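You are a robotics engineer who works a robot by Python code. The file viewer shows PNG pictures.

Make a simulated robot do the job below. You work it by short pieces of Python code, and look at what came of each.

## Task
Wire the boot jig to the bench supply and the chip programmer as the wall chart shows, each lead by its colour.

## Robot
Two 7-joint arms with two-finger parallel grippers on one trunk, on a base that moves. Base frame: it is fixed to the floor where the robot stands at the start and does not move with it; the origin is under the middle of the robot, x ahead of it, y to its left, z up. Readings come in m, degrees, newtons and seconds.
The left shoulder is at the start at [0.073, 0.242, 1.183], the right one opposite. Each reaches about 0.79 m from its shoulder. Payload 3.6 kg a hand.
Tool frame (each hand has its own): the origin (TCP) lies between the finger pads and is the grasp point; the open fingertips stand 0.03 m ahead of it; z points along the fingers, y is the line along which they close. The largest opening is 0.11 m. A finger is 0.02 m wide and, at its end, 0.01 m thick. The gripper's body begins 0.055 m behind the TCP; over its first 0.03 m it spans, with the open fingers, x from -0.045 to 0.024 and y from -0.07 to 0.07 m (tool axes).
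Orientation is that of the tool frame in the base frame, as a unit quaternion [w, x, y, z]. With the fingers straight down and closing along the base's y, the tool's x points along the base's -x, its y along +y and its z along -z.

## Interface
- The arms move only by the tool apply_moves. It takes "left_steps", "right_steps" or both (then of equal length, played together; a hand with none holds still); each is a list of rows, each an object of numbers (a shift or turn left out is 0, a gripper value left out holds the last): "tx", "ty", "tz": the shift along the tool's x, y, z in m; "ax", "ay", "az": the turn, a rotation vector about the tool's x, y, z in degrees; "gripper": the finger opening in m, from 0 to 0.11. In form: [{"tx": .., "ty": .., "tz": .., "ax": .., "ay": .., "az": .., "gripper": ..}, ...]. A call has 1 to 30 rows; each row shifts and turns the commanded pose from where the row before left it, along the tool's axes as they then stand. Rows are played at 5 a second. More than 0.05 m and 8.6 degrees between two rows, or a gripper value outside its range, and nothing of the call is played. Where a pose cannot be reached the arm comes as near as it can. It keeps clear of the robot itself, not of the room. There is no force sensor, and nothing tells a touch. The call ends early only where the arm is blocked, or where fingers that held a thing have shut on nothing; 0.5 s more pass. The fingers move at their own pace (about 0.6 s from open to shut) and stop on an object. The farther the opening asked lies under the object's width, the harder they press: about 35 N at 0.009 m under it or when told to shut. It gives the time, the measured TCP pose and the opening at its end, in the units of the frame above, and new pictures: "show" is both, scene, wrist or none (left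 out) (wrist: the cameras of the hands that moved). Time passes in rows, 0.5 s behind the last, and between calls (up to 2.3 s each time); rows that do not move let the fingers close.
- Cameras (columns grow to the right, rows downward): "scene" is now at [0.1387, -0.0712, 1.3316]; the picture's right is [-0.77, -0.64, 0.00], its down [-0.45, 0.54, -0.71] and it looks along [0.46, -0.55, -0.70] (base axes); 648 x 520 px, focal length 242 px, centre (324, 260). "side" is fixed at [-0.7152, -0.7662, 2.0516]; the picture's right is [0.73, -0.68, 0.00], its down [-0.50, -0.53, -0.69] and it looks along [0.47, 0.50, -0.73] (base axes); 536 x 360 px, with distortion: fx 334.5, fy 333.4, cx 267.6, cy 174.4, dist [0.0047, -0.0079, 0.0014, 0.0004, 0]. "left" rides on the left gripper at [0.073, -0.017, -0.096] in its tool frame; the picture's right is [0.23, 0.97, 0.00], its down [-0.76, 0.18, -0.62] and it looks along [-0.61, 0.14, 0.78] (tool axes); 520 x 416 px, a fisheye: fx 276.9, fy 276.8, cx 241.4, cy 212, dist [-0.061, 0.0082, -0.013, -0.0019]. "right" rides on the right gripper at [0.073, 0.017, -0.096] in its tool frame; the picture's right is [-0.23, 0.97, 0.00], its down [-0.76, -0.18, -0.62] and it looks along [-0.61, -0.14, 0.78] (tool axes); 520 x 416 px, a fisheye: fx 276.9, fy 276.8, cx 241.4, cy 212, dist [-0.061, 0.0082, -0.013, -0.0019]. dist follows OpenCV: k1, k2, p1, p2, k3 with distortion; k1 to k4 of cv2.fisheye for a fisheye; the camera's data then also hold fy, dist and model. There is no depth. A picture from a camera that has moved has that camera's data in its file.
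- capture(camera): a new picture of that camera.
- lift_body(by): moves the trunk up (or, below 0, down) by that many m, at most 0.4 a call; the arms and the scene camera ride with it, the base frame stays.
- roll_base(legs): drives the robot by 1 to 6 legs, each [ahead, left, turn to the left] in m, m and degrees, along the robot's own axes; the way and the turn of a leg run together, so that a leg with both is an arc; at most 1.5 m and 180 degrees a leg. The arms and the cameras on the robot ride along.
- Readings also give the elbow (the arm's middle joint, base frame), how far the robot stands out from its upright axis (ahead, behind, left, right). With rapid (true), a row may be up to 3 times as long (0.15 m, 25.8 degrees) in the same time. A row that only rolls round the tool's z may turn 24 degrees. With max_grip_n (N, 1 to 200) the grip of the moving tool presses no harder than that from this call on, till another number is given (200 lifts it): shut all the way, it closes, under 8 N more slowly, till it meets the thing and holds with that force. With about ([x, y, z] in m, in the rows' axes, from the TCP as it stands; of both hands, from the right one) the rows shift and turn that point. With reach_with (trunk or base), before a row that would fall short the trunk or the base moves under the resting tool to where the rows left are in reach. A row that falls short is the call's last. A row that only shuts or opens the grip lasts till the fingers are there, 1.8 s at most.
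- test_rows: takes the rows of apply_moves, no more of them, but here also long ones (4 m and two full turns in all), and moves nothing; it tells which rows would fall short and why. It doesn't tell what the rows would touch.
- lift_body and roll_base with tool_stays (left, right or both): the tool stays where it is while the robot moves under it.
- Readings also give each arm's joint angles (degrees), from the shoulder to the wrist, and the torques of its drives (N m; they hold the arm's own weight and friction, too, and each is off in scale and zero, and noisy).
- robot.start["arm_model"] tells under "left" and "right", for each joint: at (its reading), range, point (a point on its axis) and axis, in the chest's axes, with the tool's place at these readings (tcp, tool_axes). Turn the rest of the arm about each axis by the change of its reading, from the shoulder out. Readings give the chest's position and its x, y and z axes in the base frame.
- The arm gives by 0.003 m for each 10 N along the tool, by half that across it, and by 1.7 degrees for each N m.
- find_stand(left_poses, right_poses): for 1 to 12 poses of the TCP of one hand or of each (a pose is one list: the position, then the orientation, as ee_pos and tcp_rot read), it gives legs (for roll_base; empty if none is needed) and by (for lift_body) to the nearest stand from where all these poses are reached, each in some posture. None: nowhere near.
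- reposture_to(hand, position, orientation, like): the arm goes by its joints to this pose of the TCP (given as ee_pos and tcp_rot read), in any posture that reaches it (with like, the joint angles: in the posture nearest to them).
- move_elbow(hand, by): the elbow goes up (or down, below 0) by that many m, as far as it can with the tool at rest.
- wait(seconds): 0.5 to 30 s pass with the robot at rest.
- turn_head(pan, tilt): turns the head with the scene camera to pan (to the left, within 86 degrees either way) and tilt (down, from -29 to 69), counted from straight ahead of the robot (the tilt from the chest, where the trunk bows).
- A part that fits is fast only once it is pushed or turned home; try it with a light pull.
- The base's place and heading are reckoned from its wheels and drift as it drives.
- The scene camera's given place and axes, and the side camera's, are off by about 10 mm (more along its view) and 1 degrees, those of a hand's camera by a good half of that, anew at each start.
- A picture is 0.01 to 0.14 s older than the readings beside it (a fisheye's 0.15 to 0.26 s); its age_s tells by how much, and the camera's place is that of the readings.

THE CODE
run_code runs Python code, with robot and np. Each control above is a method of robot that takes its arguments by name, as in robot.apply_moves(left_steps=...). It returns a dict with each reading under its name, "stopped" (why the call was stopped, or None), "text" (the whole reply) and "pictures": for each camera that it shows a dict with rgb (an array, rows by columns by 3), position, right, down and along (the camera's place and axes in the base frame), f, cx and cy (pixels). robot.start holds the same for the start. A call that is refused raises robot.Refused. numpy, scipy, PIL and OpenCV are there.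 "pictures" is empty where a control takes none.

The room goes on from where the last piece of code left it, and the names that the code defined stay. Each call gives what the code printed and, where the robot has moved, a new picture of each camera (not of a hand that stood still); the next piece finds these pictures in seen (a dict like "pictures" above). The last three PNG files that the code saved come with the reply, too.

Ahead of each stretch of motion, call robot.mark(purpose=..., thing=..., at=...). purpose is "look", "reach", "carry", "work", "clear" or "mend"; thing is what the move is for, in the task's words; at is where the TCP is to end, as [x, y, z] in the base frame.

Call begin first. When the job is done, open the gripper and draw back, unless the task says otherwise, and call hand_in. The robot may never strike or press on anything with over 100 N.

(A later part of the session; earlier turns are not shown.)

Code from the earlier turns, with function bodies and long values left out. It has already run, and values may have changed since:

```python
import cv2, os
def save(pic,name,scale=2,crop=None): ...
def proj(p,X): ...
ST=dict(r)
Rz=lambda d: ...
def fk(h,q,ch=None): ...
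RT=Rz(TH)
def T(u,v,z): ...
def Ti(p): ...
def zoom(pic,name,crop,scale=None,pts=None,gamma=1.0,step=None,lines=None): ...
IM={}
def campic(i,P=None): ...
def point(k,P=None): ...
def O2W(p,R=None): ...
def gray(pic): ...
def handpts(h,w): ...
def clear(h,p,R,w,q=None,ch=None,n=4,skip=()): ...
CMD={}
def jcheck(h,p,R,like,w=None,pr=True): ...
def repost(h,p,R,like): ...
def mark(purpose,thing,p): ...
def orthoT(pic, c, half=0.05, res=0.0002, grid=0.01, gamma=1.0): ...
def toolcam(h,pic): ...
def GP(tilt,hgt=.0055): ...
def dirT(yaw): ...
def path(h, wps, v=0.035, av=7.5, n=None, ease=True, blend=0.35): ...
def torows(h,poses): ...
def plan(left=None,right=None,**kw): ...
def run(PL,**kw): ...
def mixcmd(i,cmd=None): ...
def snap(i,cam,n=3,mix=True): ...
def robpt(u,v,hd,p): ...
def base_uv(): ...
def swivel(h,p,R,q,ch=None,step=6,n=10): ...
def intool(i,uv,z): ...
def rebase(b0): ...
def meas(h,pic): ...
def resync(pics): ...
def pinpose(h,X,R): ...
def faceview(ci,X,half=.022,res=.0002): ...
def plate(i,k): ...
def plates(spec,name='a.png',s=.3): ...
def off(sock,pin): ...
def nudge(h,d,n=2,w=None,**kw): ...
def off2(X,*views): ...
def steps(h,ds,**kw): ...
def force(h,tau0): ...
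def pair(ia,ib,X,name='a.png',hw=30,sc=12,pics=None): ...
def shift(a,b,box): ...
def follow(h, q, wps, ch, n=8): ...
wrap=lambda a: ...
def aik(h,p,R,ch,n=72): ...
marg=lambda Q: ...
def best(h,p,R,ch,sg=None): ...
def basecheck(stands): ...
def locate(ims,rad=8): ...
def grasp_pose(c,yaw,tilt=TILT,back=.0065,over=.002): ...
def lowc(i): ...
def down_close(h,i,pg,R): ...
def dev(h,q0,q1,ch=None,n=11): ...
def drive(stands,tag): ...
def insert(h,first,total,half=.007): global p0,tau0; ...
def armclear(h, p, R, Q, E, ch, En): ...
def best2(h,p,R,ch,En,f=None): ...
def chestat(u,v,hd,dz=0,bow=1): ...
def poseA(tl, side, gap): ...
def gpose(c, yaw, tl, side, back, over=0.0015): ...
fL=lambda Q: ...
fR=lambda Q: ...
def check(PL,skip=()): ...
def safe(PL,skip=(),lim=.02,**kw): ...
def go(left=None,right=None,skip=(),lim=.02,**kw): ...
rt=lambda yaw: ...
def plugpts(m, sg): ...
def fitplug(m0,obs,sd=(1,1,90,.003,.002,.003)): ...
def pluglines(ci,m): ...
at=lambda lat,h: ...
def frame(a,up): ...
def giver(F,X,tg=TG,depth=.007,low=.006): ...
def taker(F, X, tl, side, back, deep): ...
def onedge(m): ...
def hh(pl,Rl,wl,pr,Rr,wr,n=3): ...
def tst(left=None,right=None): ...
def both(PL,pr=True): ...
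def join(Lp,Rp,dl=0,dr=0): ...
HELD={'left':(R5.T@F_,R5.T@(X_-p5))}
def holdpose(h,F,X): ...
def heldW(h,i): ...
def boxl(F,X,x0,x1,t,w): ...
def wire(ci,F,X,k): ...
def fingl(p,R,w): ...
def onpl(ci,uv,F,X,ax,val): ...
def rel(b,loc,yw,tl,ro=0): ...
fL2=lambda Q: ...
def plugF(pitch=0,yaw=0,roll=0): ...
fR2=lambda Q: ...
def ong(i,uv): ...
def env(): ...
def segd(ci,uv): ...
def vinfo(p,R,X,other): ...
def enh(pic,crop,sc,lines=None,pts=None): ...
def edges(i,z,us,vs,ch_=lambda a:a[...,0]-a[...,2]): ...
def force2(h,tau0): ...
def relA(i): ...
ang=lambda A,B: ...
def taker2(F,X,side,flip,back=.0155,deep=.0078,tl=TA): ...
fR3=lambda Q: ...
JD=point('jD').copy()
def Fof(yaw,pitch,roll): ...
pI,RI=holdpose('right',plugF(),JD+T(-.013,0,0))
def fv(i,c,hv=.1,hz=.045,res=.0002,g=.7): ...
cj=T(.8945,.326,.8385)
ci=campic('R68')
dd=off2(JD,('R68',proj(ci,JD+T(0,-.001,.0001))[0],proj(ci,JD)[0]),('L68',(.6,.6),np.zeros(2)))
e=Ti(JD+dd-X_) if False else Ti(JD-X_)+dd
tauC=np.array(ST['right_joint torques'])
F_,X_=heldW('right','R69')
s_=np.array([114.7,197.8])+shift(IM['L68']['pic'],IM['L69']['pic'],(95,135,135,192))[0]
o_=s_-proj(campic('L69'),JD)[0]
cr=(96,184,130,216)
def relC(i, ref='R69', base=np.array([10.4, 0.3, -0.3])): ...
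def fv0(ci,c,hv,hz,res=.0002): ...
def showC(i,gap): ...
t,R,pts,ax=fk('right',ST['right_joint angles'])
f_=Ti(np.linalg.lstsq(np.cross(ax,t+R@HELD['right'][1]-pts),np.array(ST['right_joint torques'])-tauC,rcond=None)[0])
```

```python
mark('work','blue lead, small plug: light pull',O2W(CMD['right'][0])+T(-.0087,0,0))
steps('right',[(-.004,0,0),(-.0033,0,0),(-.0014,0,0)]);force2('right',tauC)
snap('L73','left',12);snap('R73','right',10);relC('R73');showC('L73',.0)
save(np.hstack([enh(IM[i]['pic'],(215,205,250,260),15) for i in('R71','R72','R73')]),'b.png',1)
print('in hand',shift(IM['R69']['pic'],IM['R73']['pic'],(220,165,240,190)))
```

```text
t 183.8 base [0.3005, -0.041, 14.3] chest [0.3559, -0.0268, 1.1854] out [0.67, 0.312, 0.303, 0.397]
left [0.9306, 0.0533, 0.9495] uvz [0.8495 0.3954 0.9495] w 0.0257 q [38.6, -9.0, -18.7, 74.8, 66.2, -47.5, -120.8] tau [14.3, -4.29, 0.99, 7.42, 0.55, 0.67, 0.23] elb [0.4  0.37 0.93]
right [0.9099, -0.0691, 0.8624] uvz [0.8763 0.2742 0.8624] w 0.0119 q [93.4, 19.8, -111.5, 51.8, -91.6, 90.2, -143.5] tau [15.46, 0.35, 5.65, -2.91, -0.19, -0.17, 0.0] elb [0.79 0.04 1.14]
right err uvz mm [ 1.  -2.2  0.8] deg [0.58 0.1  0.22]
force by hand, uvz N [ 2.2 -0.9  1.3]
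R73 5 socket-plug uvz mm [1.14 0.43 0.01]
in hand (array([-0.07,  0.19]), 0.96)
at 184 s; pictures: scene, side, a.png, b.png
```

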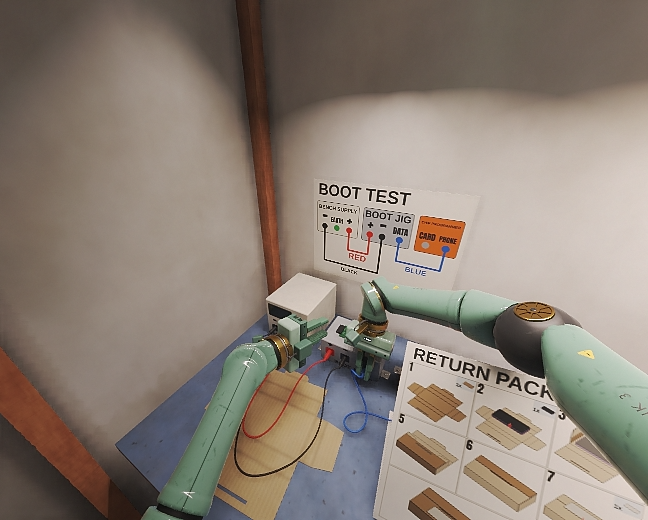

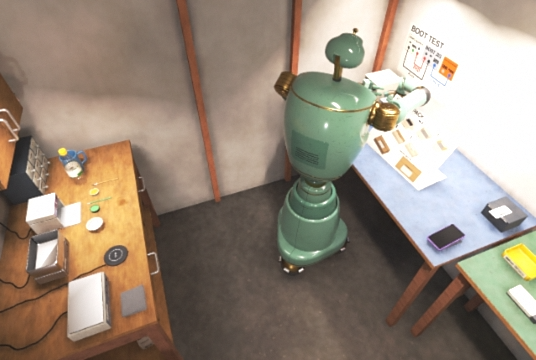

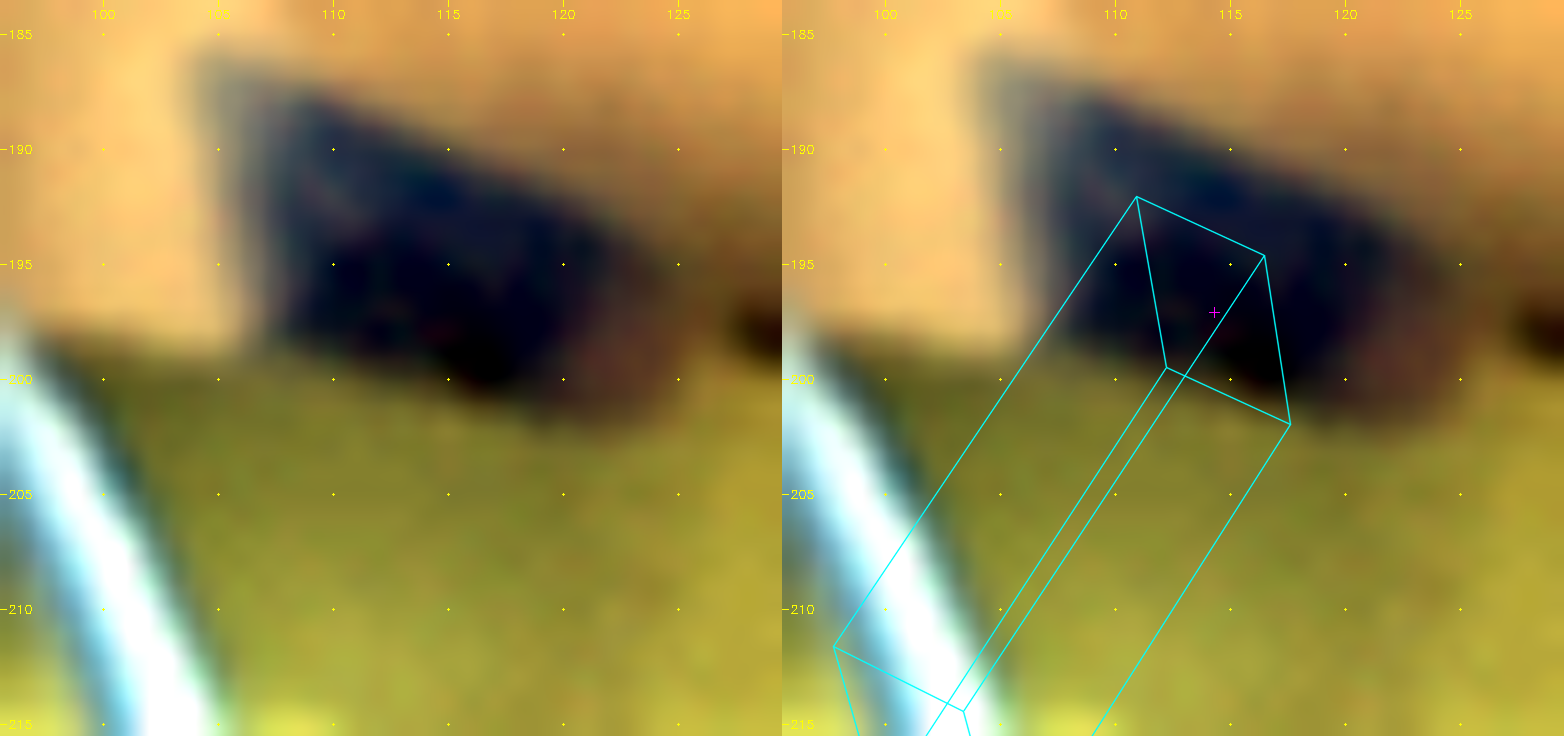

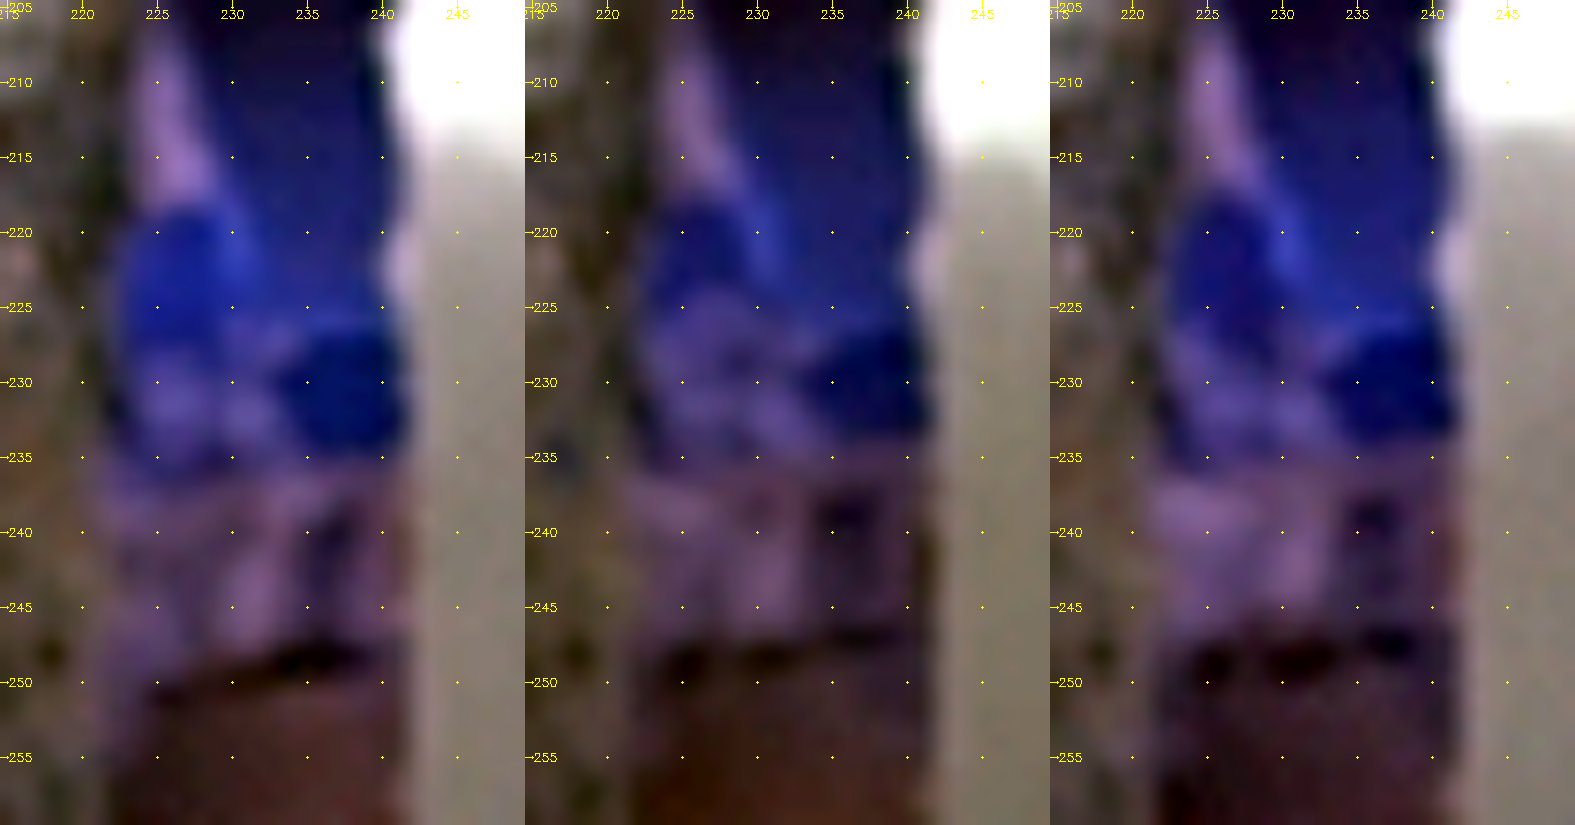

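```python
steps('right',[(-.0017,0,0)]);force2('right',tauC)
snap('R74','right',10);relC('R74')
save(np.hstack([enh(IM[i]['pic'],(215,205,250,260),15) for i in('R73','R74')]),'b.png',1)
```

```text
t 184.2 base [0.3005, -0.041, 14.3] chest [0.3563, -0.0271, 1.1854] out [0.668, 0.312, 0.302, 0.399]
left [0.931, 0.0531, 0.9493] uvz [0.85   0.3954 0.9493] w 0.0257 q [38.6, -9.0, -18.7, 74.9, 66.2, -47.5, -120.8] tau [14.15, -4.79, 0.86, 7.28, 0.49, 0.69, 0.27] elb [0.4  0.37 0.93]
right [0.9098, -0.0691, 0.8623] uvz [0.8763 0.2742 0.8623] w 0.0119 q [93.5, 20.0, -111.5, 52.6, -91.8, 89.8, -142.8] tau [14.4, -1.24, 6.54, -1.28, 0.65, 0.88, -0.06] elb [0.8  0.04 1.15]
right err uvz mm [ 2.6 -2.2  0.7] deg [ 0.43 -0.21 -0.03]
force by hand, uvz N [-3.2 -1.7  2.8]
R74 5 socket-plug uvz mm [1.01 0.41 0.01]
at 184 s; pictures: scene, side, b.png
```

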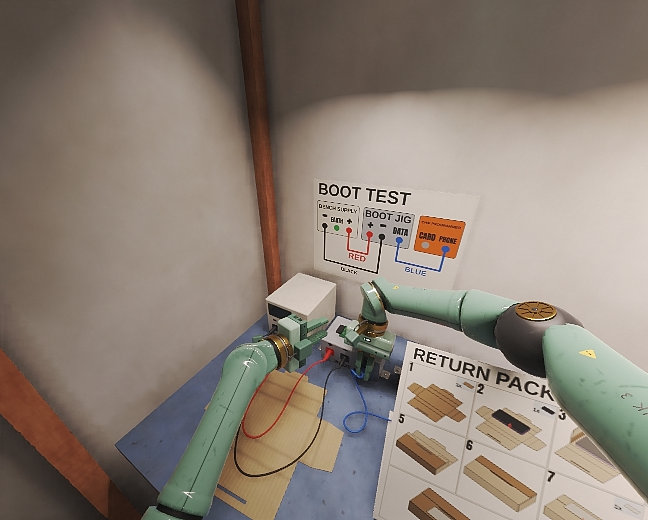

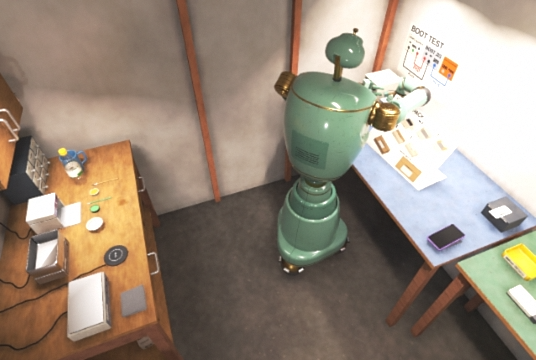

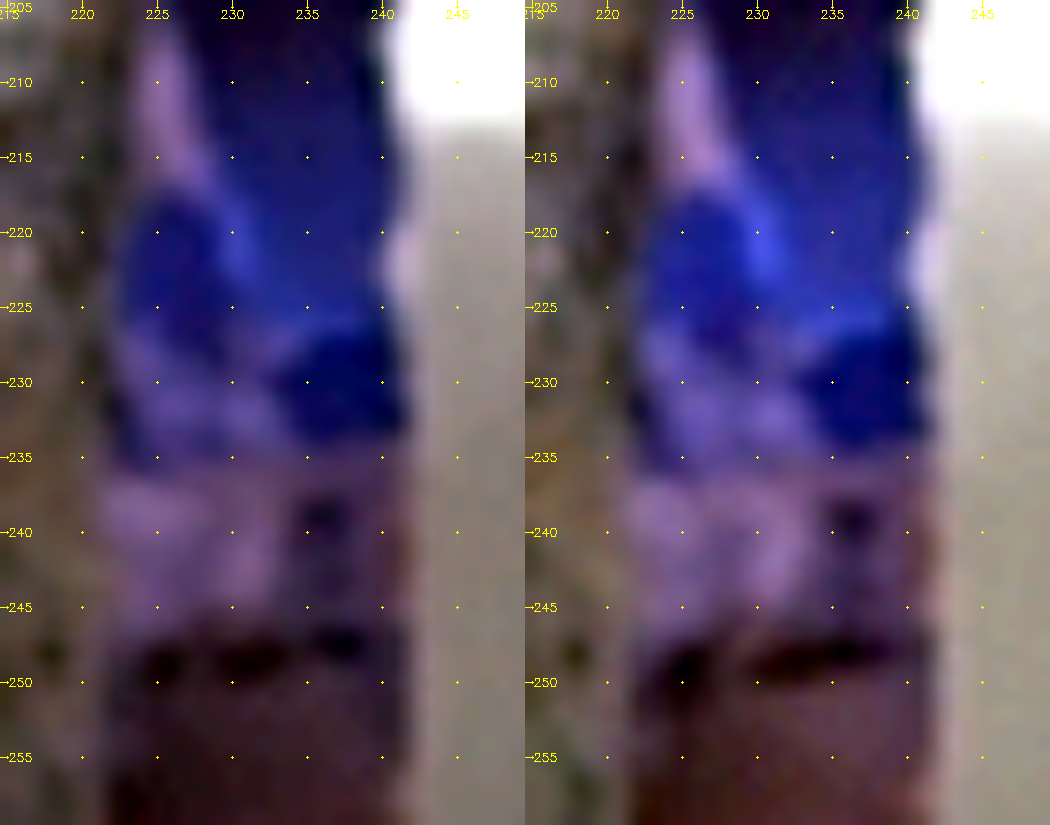

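```python
mark('clear','blue lead, small plug',O2W(CMD['right'][0])+T(-.005,0,.05))
steps('right',[(.001,0,0,.028),(0,0,0,.028),(-.0005,0,.008),(-.002,0,.02),(-.003,0,.022,.05)])
snap('L75','left',12);snap('R75','right',10)
save(IM['R75']['pic'],'a.png',2)
zoom(IM['R75']['pic'],'b.png',(195,130,290,235),9,gamma=.6)
zoom(IM['L75']['pic'],'c.png',(70,165,145,240),12,gamma=.5)
```

```text
t 185.7 base [0.3003, -0.0409, 14.3] chest [0.3558, -0.0267, 1.1854] out [0.663, 0.312, 0.303, 0.416]
left [0.9305, 0.0536, 0.9494] uvz [0.8493 0.3957 0.9494] w 0.0257 q [38.6, -9.0, -18.7, 74.8, 66.2, -47.5, -120.8] tau [14.66, -4.42, 0.95, 7.88, 0.46, 0.64, 0.17] elb [0.4  0.37 0.93]
right [0.9024, -0.0682, 0.9133] uvz [0.8691 0.2722 0.9133] w 0.0497 q [99.6, 23.2, -111.3, 60.3, -92.1, 93.3, -139.9] tau [13.98, -0.95, 6.62, -2.65, 0.23, 0.26, -0.04] elb [0.8  0.02 1.18]
right err uvz mm [-0.1 -4.1  1.7] deg [ 0.43 -0.21 -0.03]
at 186 s; pictures: scene, right, side, a.png, b.png, c.png
```

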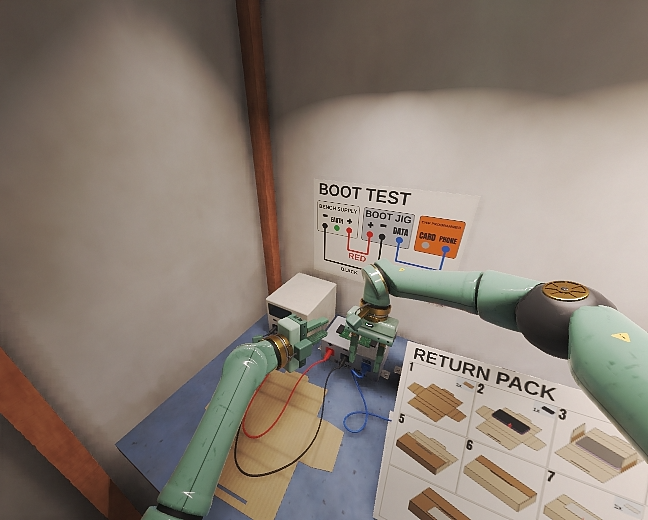

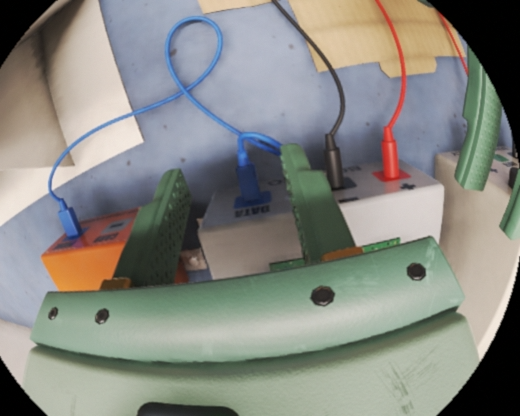

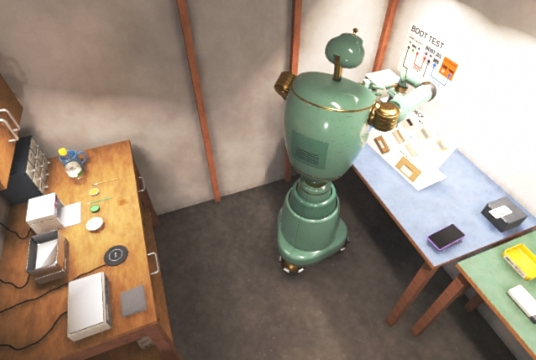

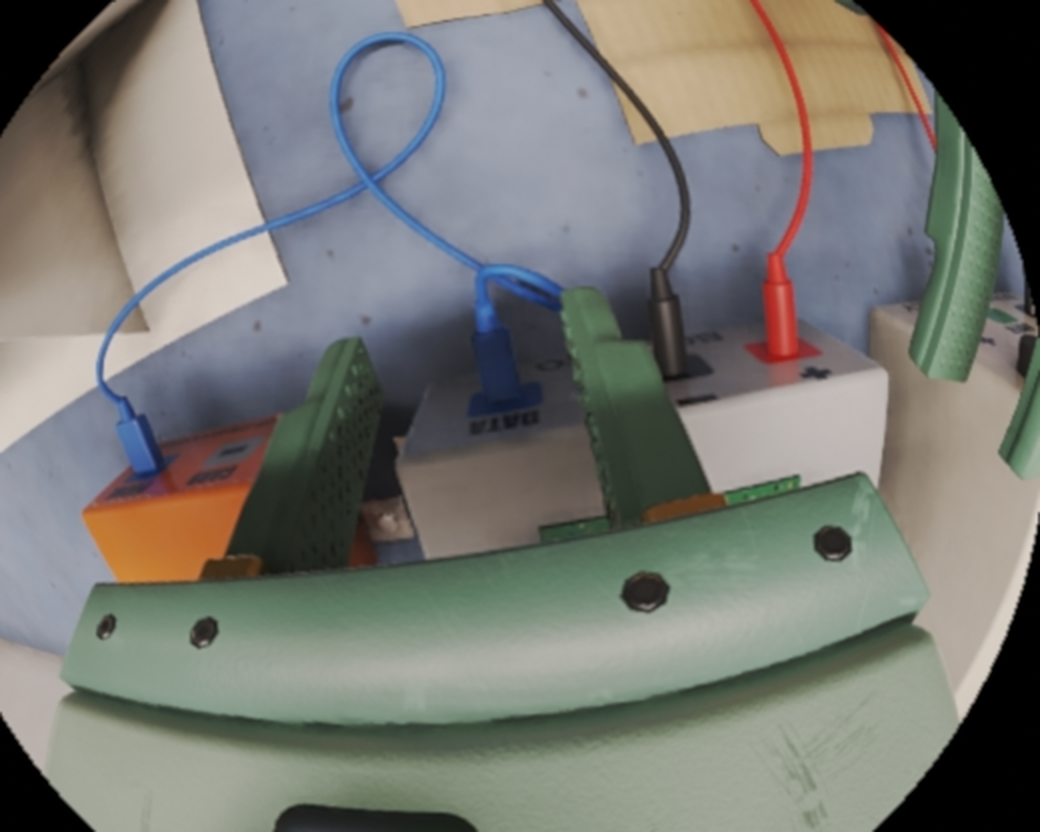

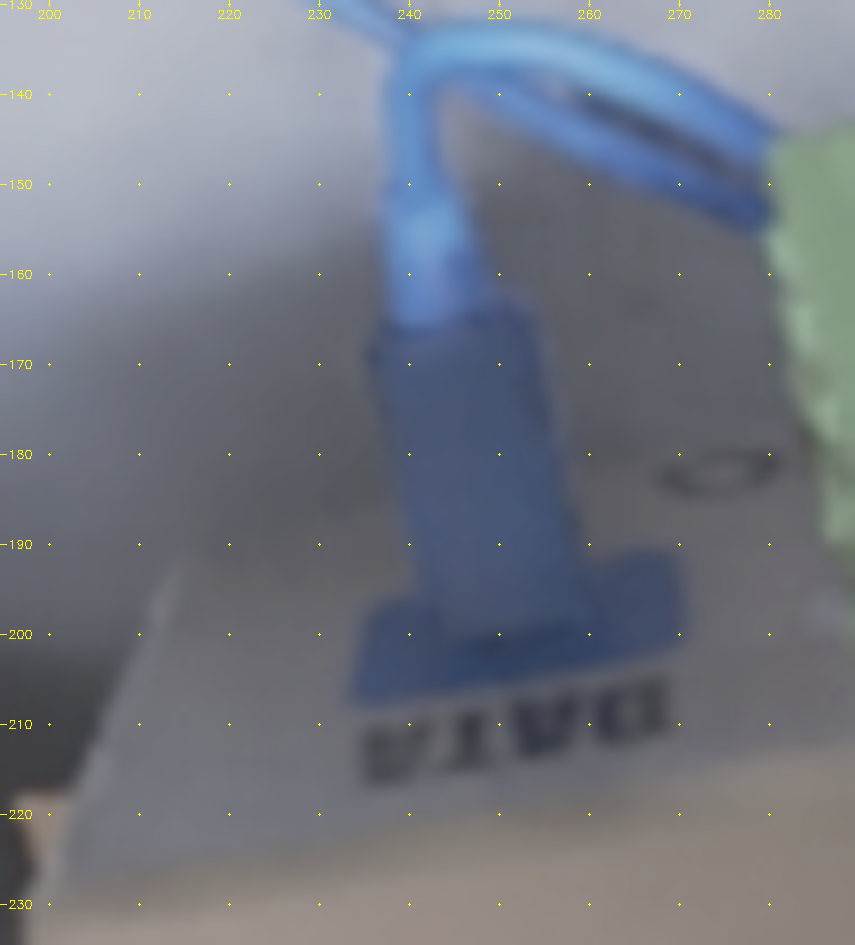

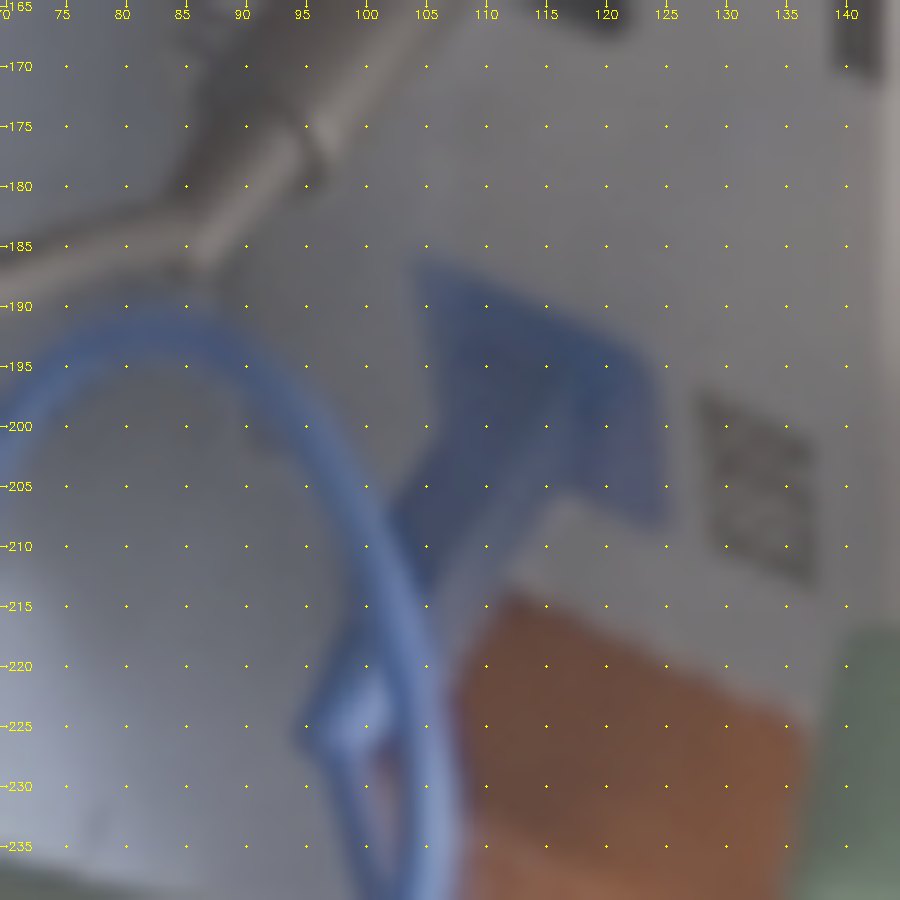

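```python
pl0,Rl0=O2W(*CMD['left']);pr0,Rr0=O2W(*CMD['right'])
PLl=path('left',[(T(.76,.43,.97),Rz(8)@Rl0,.06),(T(.66,.49,1.03),Rz(24)@Rl0)],v=.03)
PR=path('right',[(T(.86,.29,1.02),Rr0,.06),(T(.82,.285,1.12),Rr0),(T(.74,.24,1.17),Rr0)],v=.032)
PL=join(PLl,PR,0,0);assert both(PL)>.03
mark('clear','blue lead',T(.74,.24,1.17))
safe(PL,lim=.025)
snap('L76','left',10);snap('R76','right',10);snap('P76','scene',8)
zoom(IM['P76']['pic'],'a.png',(200,170,490,490),3,gamma=.8);save(IM['R76']['pic'],'b.png',2);save(np.rot90(zoom(IM['L76']['pic'],None,(0,0,300,260),4,gamma=.7)).copy(),'c.png',1)
```

```text
hand-hand [((0.0501, 0), ('finger', 'body')), ((0.0591, 0), ('finger', 'finger')), ((0.0601, 0), ('body', 'cam')), ((0.0818, 0), ('finger', 'wrist')), ((0.0861, 0), ('finger', 'cam'))]
left 12 rows; q [ 17.  -2.  -5. 127.  47. -70. -85.] err 0 [((0.053, 0), ('finger', 'jig')), ((0.057, 0), ('finger', 'supply')), ((0.066, 0), ('finger', 'knob')), ((0.069, 0), ('finger', 'redJ')), ((0.08, 0), ('finger', 'blkJ')), ((0.097, 1), ('finger', 'redS'))]
right 12 rows; q [ 130.   32. -103.   92.  -86.  113. -122.] err 0 [((0.033, 0), ('finger', 'jig')), ((0.051, 0), ('finger', 'blkJ')), ((0.052, 0), ('fore', 'card')), ((0.056, 0), ('upper', 'card')), ((0.058, 0), ('finger', 'prog')), ((0.058, 8), ('finger', 'card'))]
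t 188.5 base [0.3003, -0.0409, 14.3] chest [0.3559, -0.0262, 1.185] out [0.572, 0.312, 0.298, 0.454]
left [0.7888, 0.2131, 1.0301] uvz [0.6581 0.4903 1.0301] w 0.0598 q [17.1, -2.7, -4.2, 127.2, 47.3, -71.9, -84.2] tau [8.92, -1.97, -0.67, 6.25, 0.33, 0.8, 0.2] elb [0.29 0.34 0.88]
right [0.7738, -0.0503, 1.1733] uvz [0.7432 0.2405 1.1733] w 0.0596 q [131.4, 31.8, -104.2, 91.3, -85.1, 113.6, -123.1] tau [10.76, -1.61, 7.3, -4.6, 0.27, 0.21, -0.04] elb [ 0.78 -0.05  1.33]
left err uvz mm [-1.9  0.2  0.1] deg [0.44 0.06 0.03]
right err uvz mm [3.1 0.5 3.3] deg [ 0.51 -0.34  0.1 ]
at 189 s; pictures: scene, right, left, side, a.png, b.png, c.png
```

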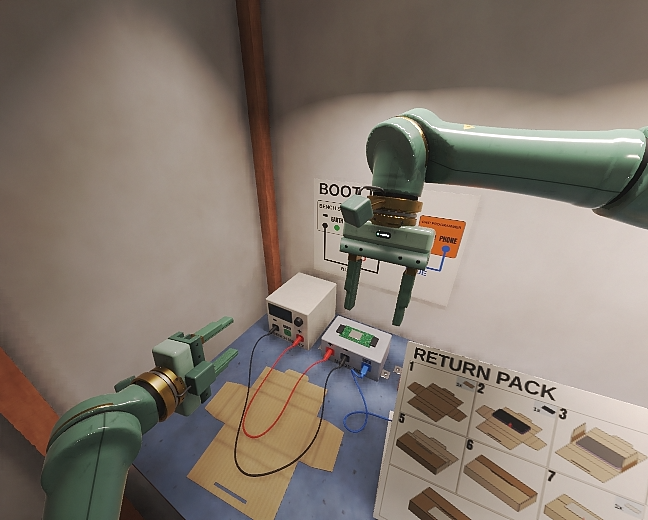

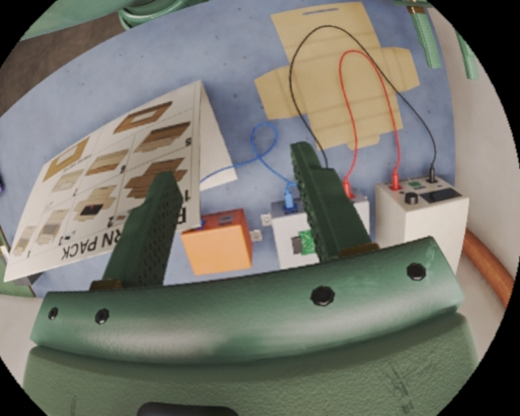

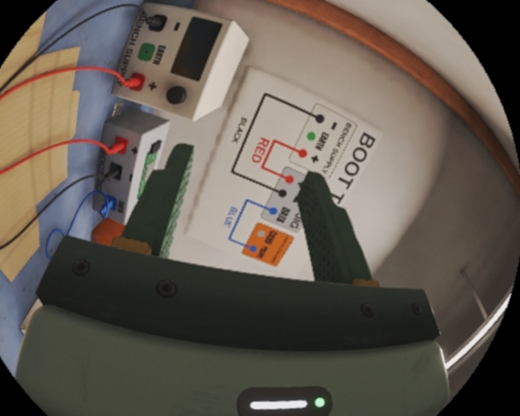

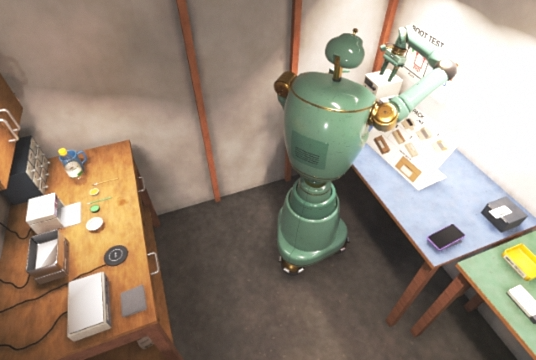

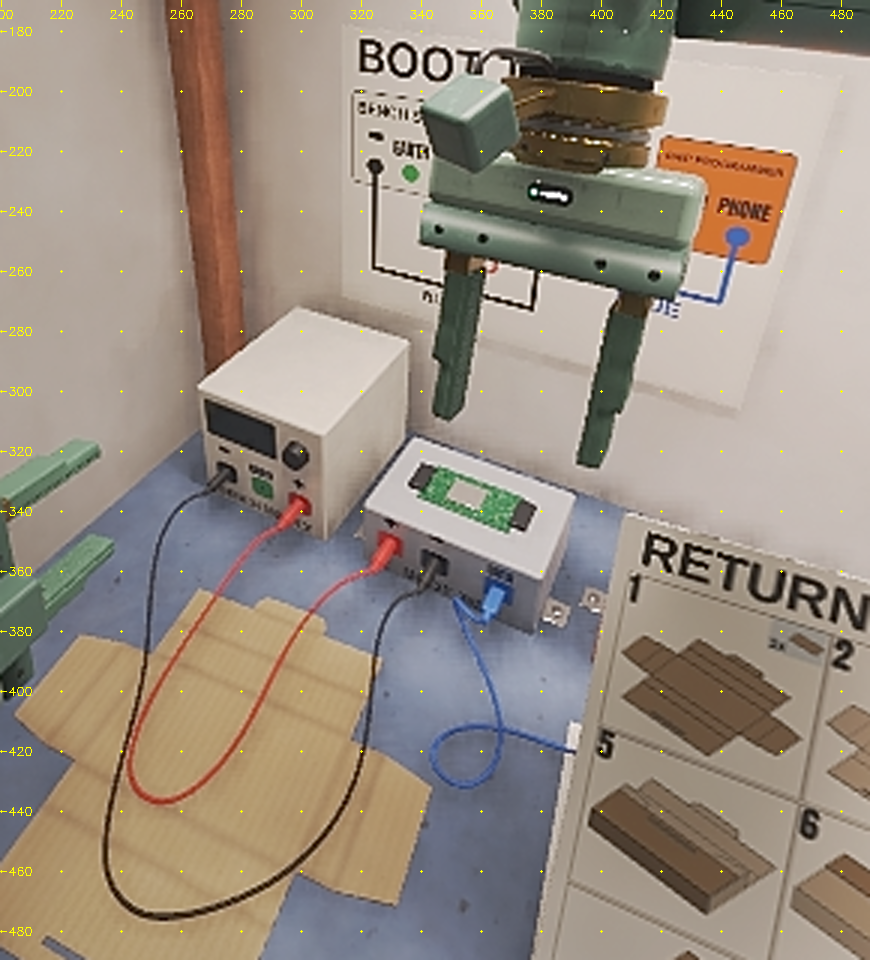

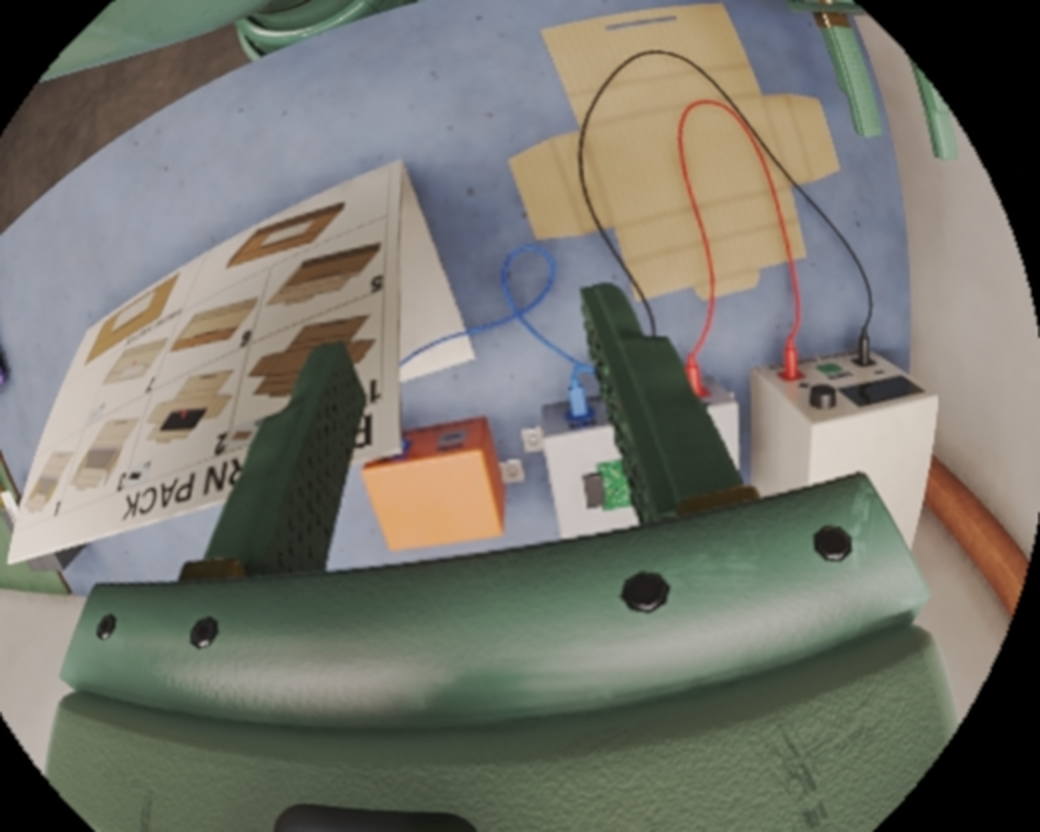

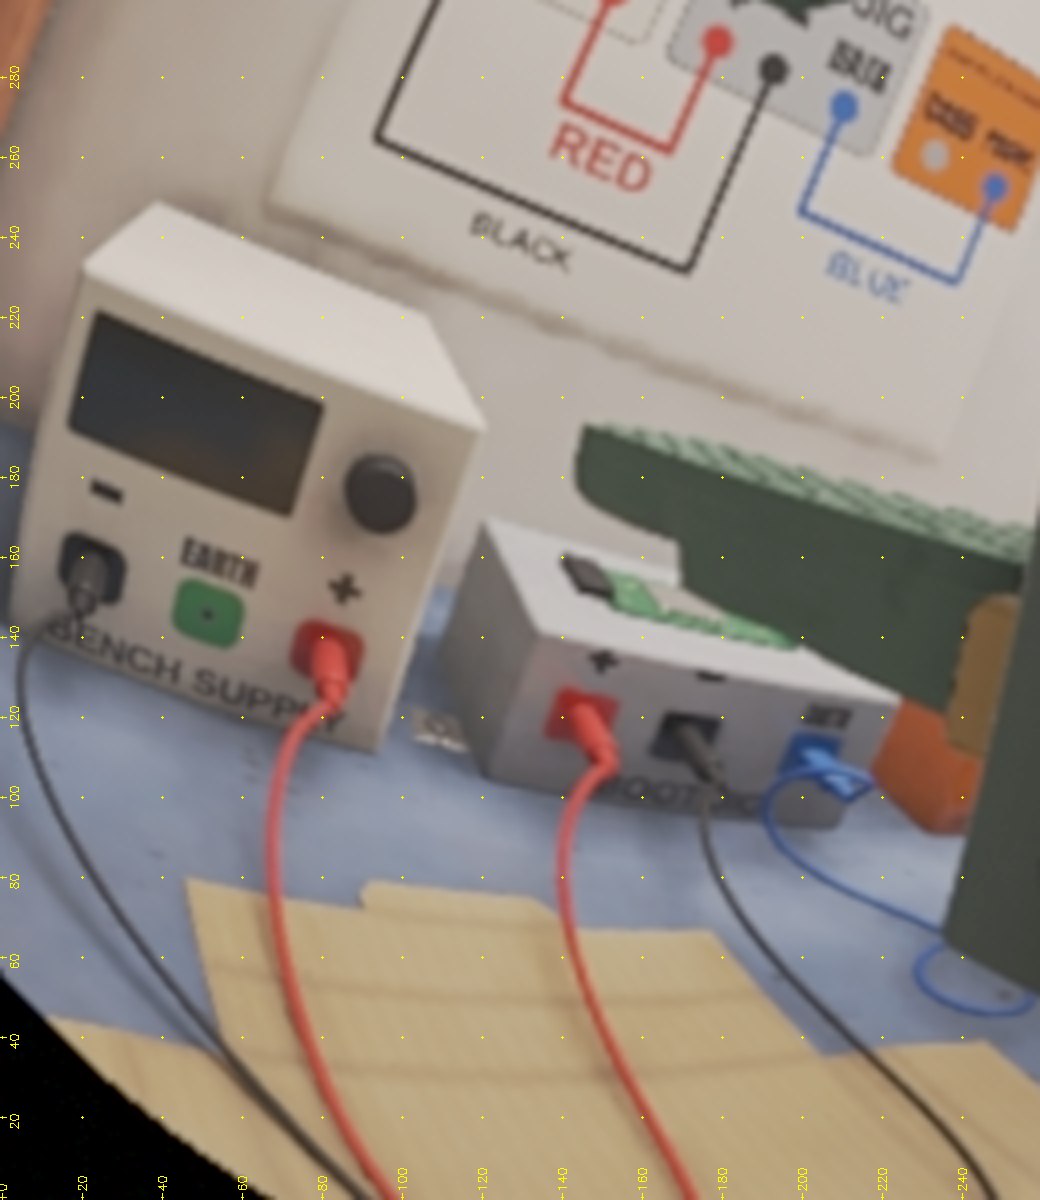

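```python
ims=[]
for i,n in[('R67','sM'),('R67','sP'),('R75','jP'),('R74','jM'),('R75','jD'),('R75','pP')]:
    u_,v_=proj(campic(i),point(n))[0].astype(int);x0=int(np.clip(u_-30,0,460));ims.append(np.rot90(zoom(IM[i]['pic'],None,(x0,v_-40,x0+60,v_+22),8,gamma=.65,step=1000),2))
save(np.vstack([np.hstack(ims[:3]),np.hstack(ims[3:])]),'a.png',1)
print('card',shift(IM['P54']['pic'],IM['P76']['pic'],(405,345,520,440)),'carton',shift(IM['P54']['pic'],IM['P76']['pic'],(205,478,260,508)),'supply plugs',shift(IM['P55']['pic'],IM['P76']['pic'],(268,322,304,344)))
```

```text
card (array([ 0.2 , -0.32]), 0.94) carton (array([ 0.02, -0.03]), 0.99) supply plugs (array([ 0.04, -0.06]), 0.99)
at 189 s; pictures: a.png
```

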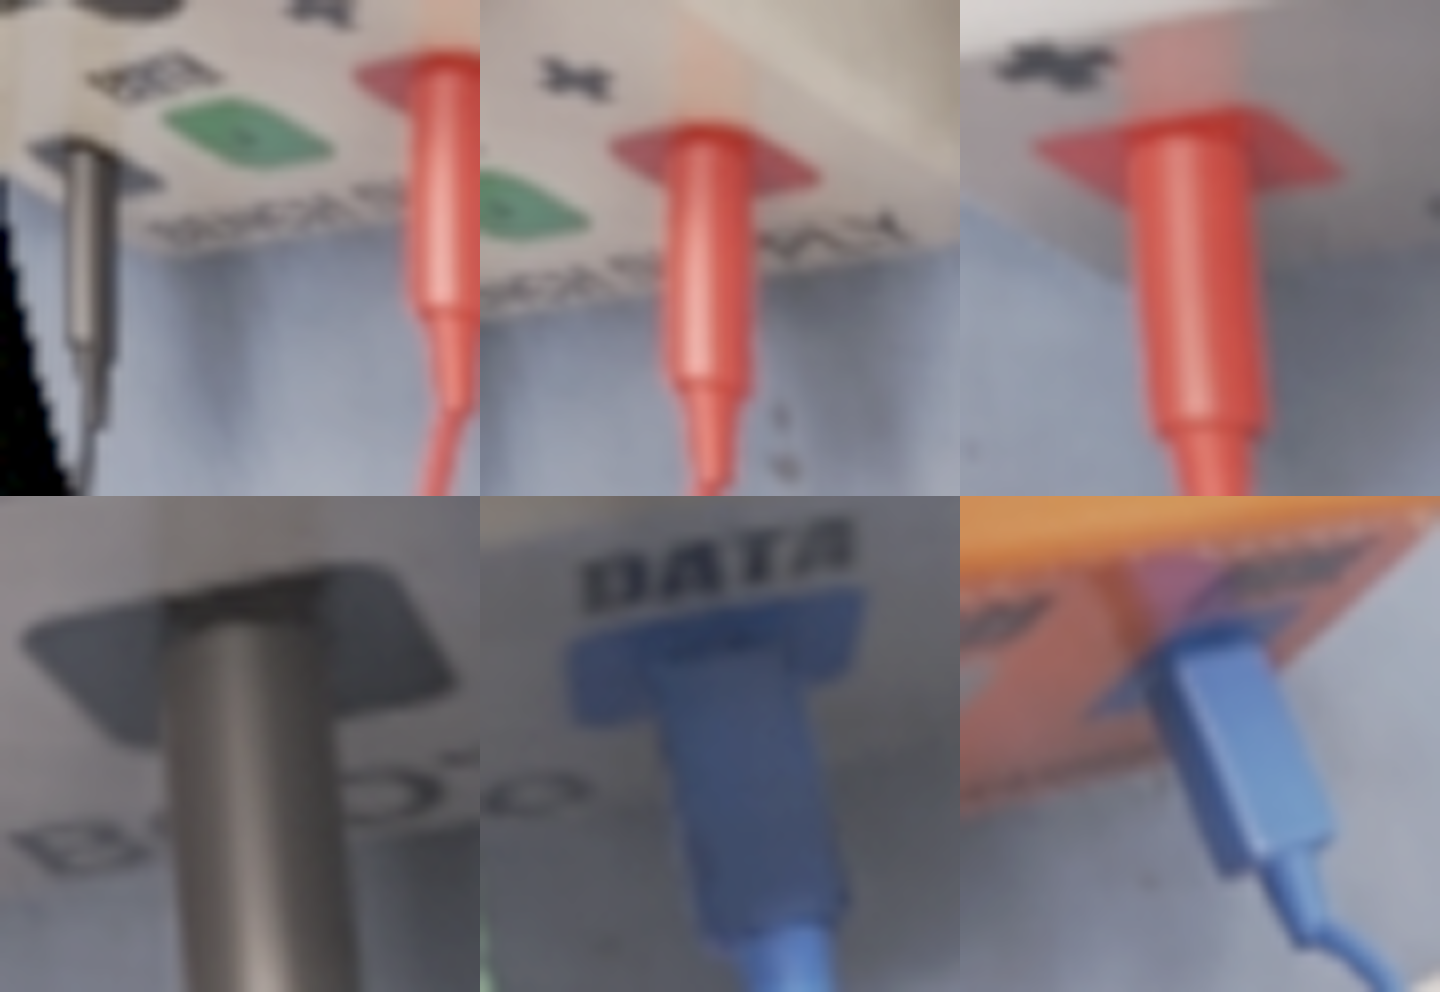

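Request:
hand_in()

```text
Handed in.
```

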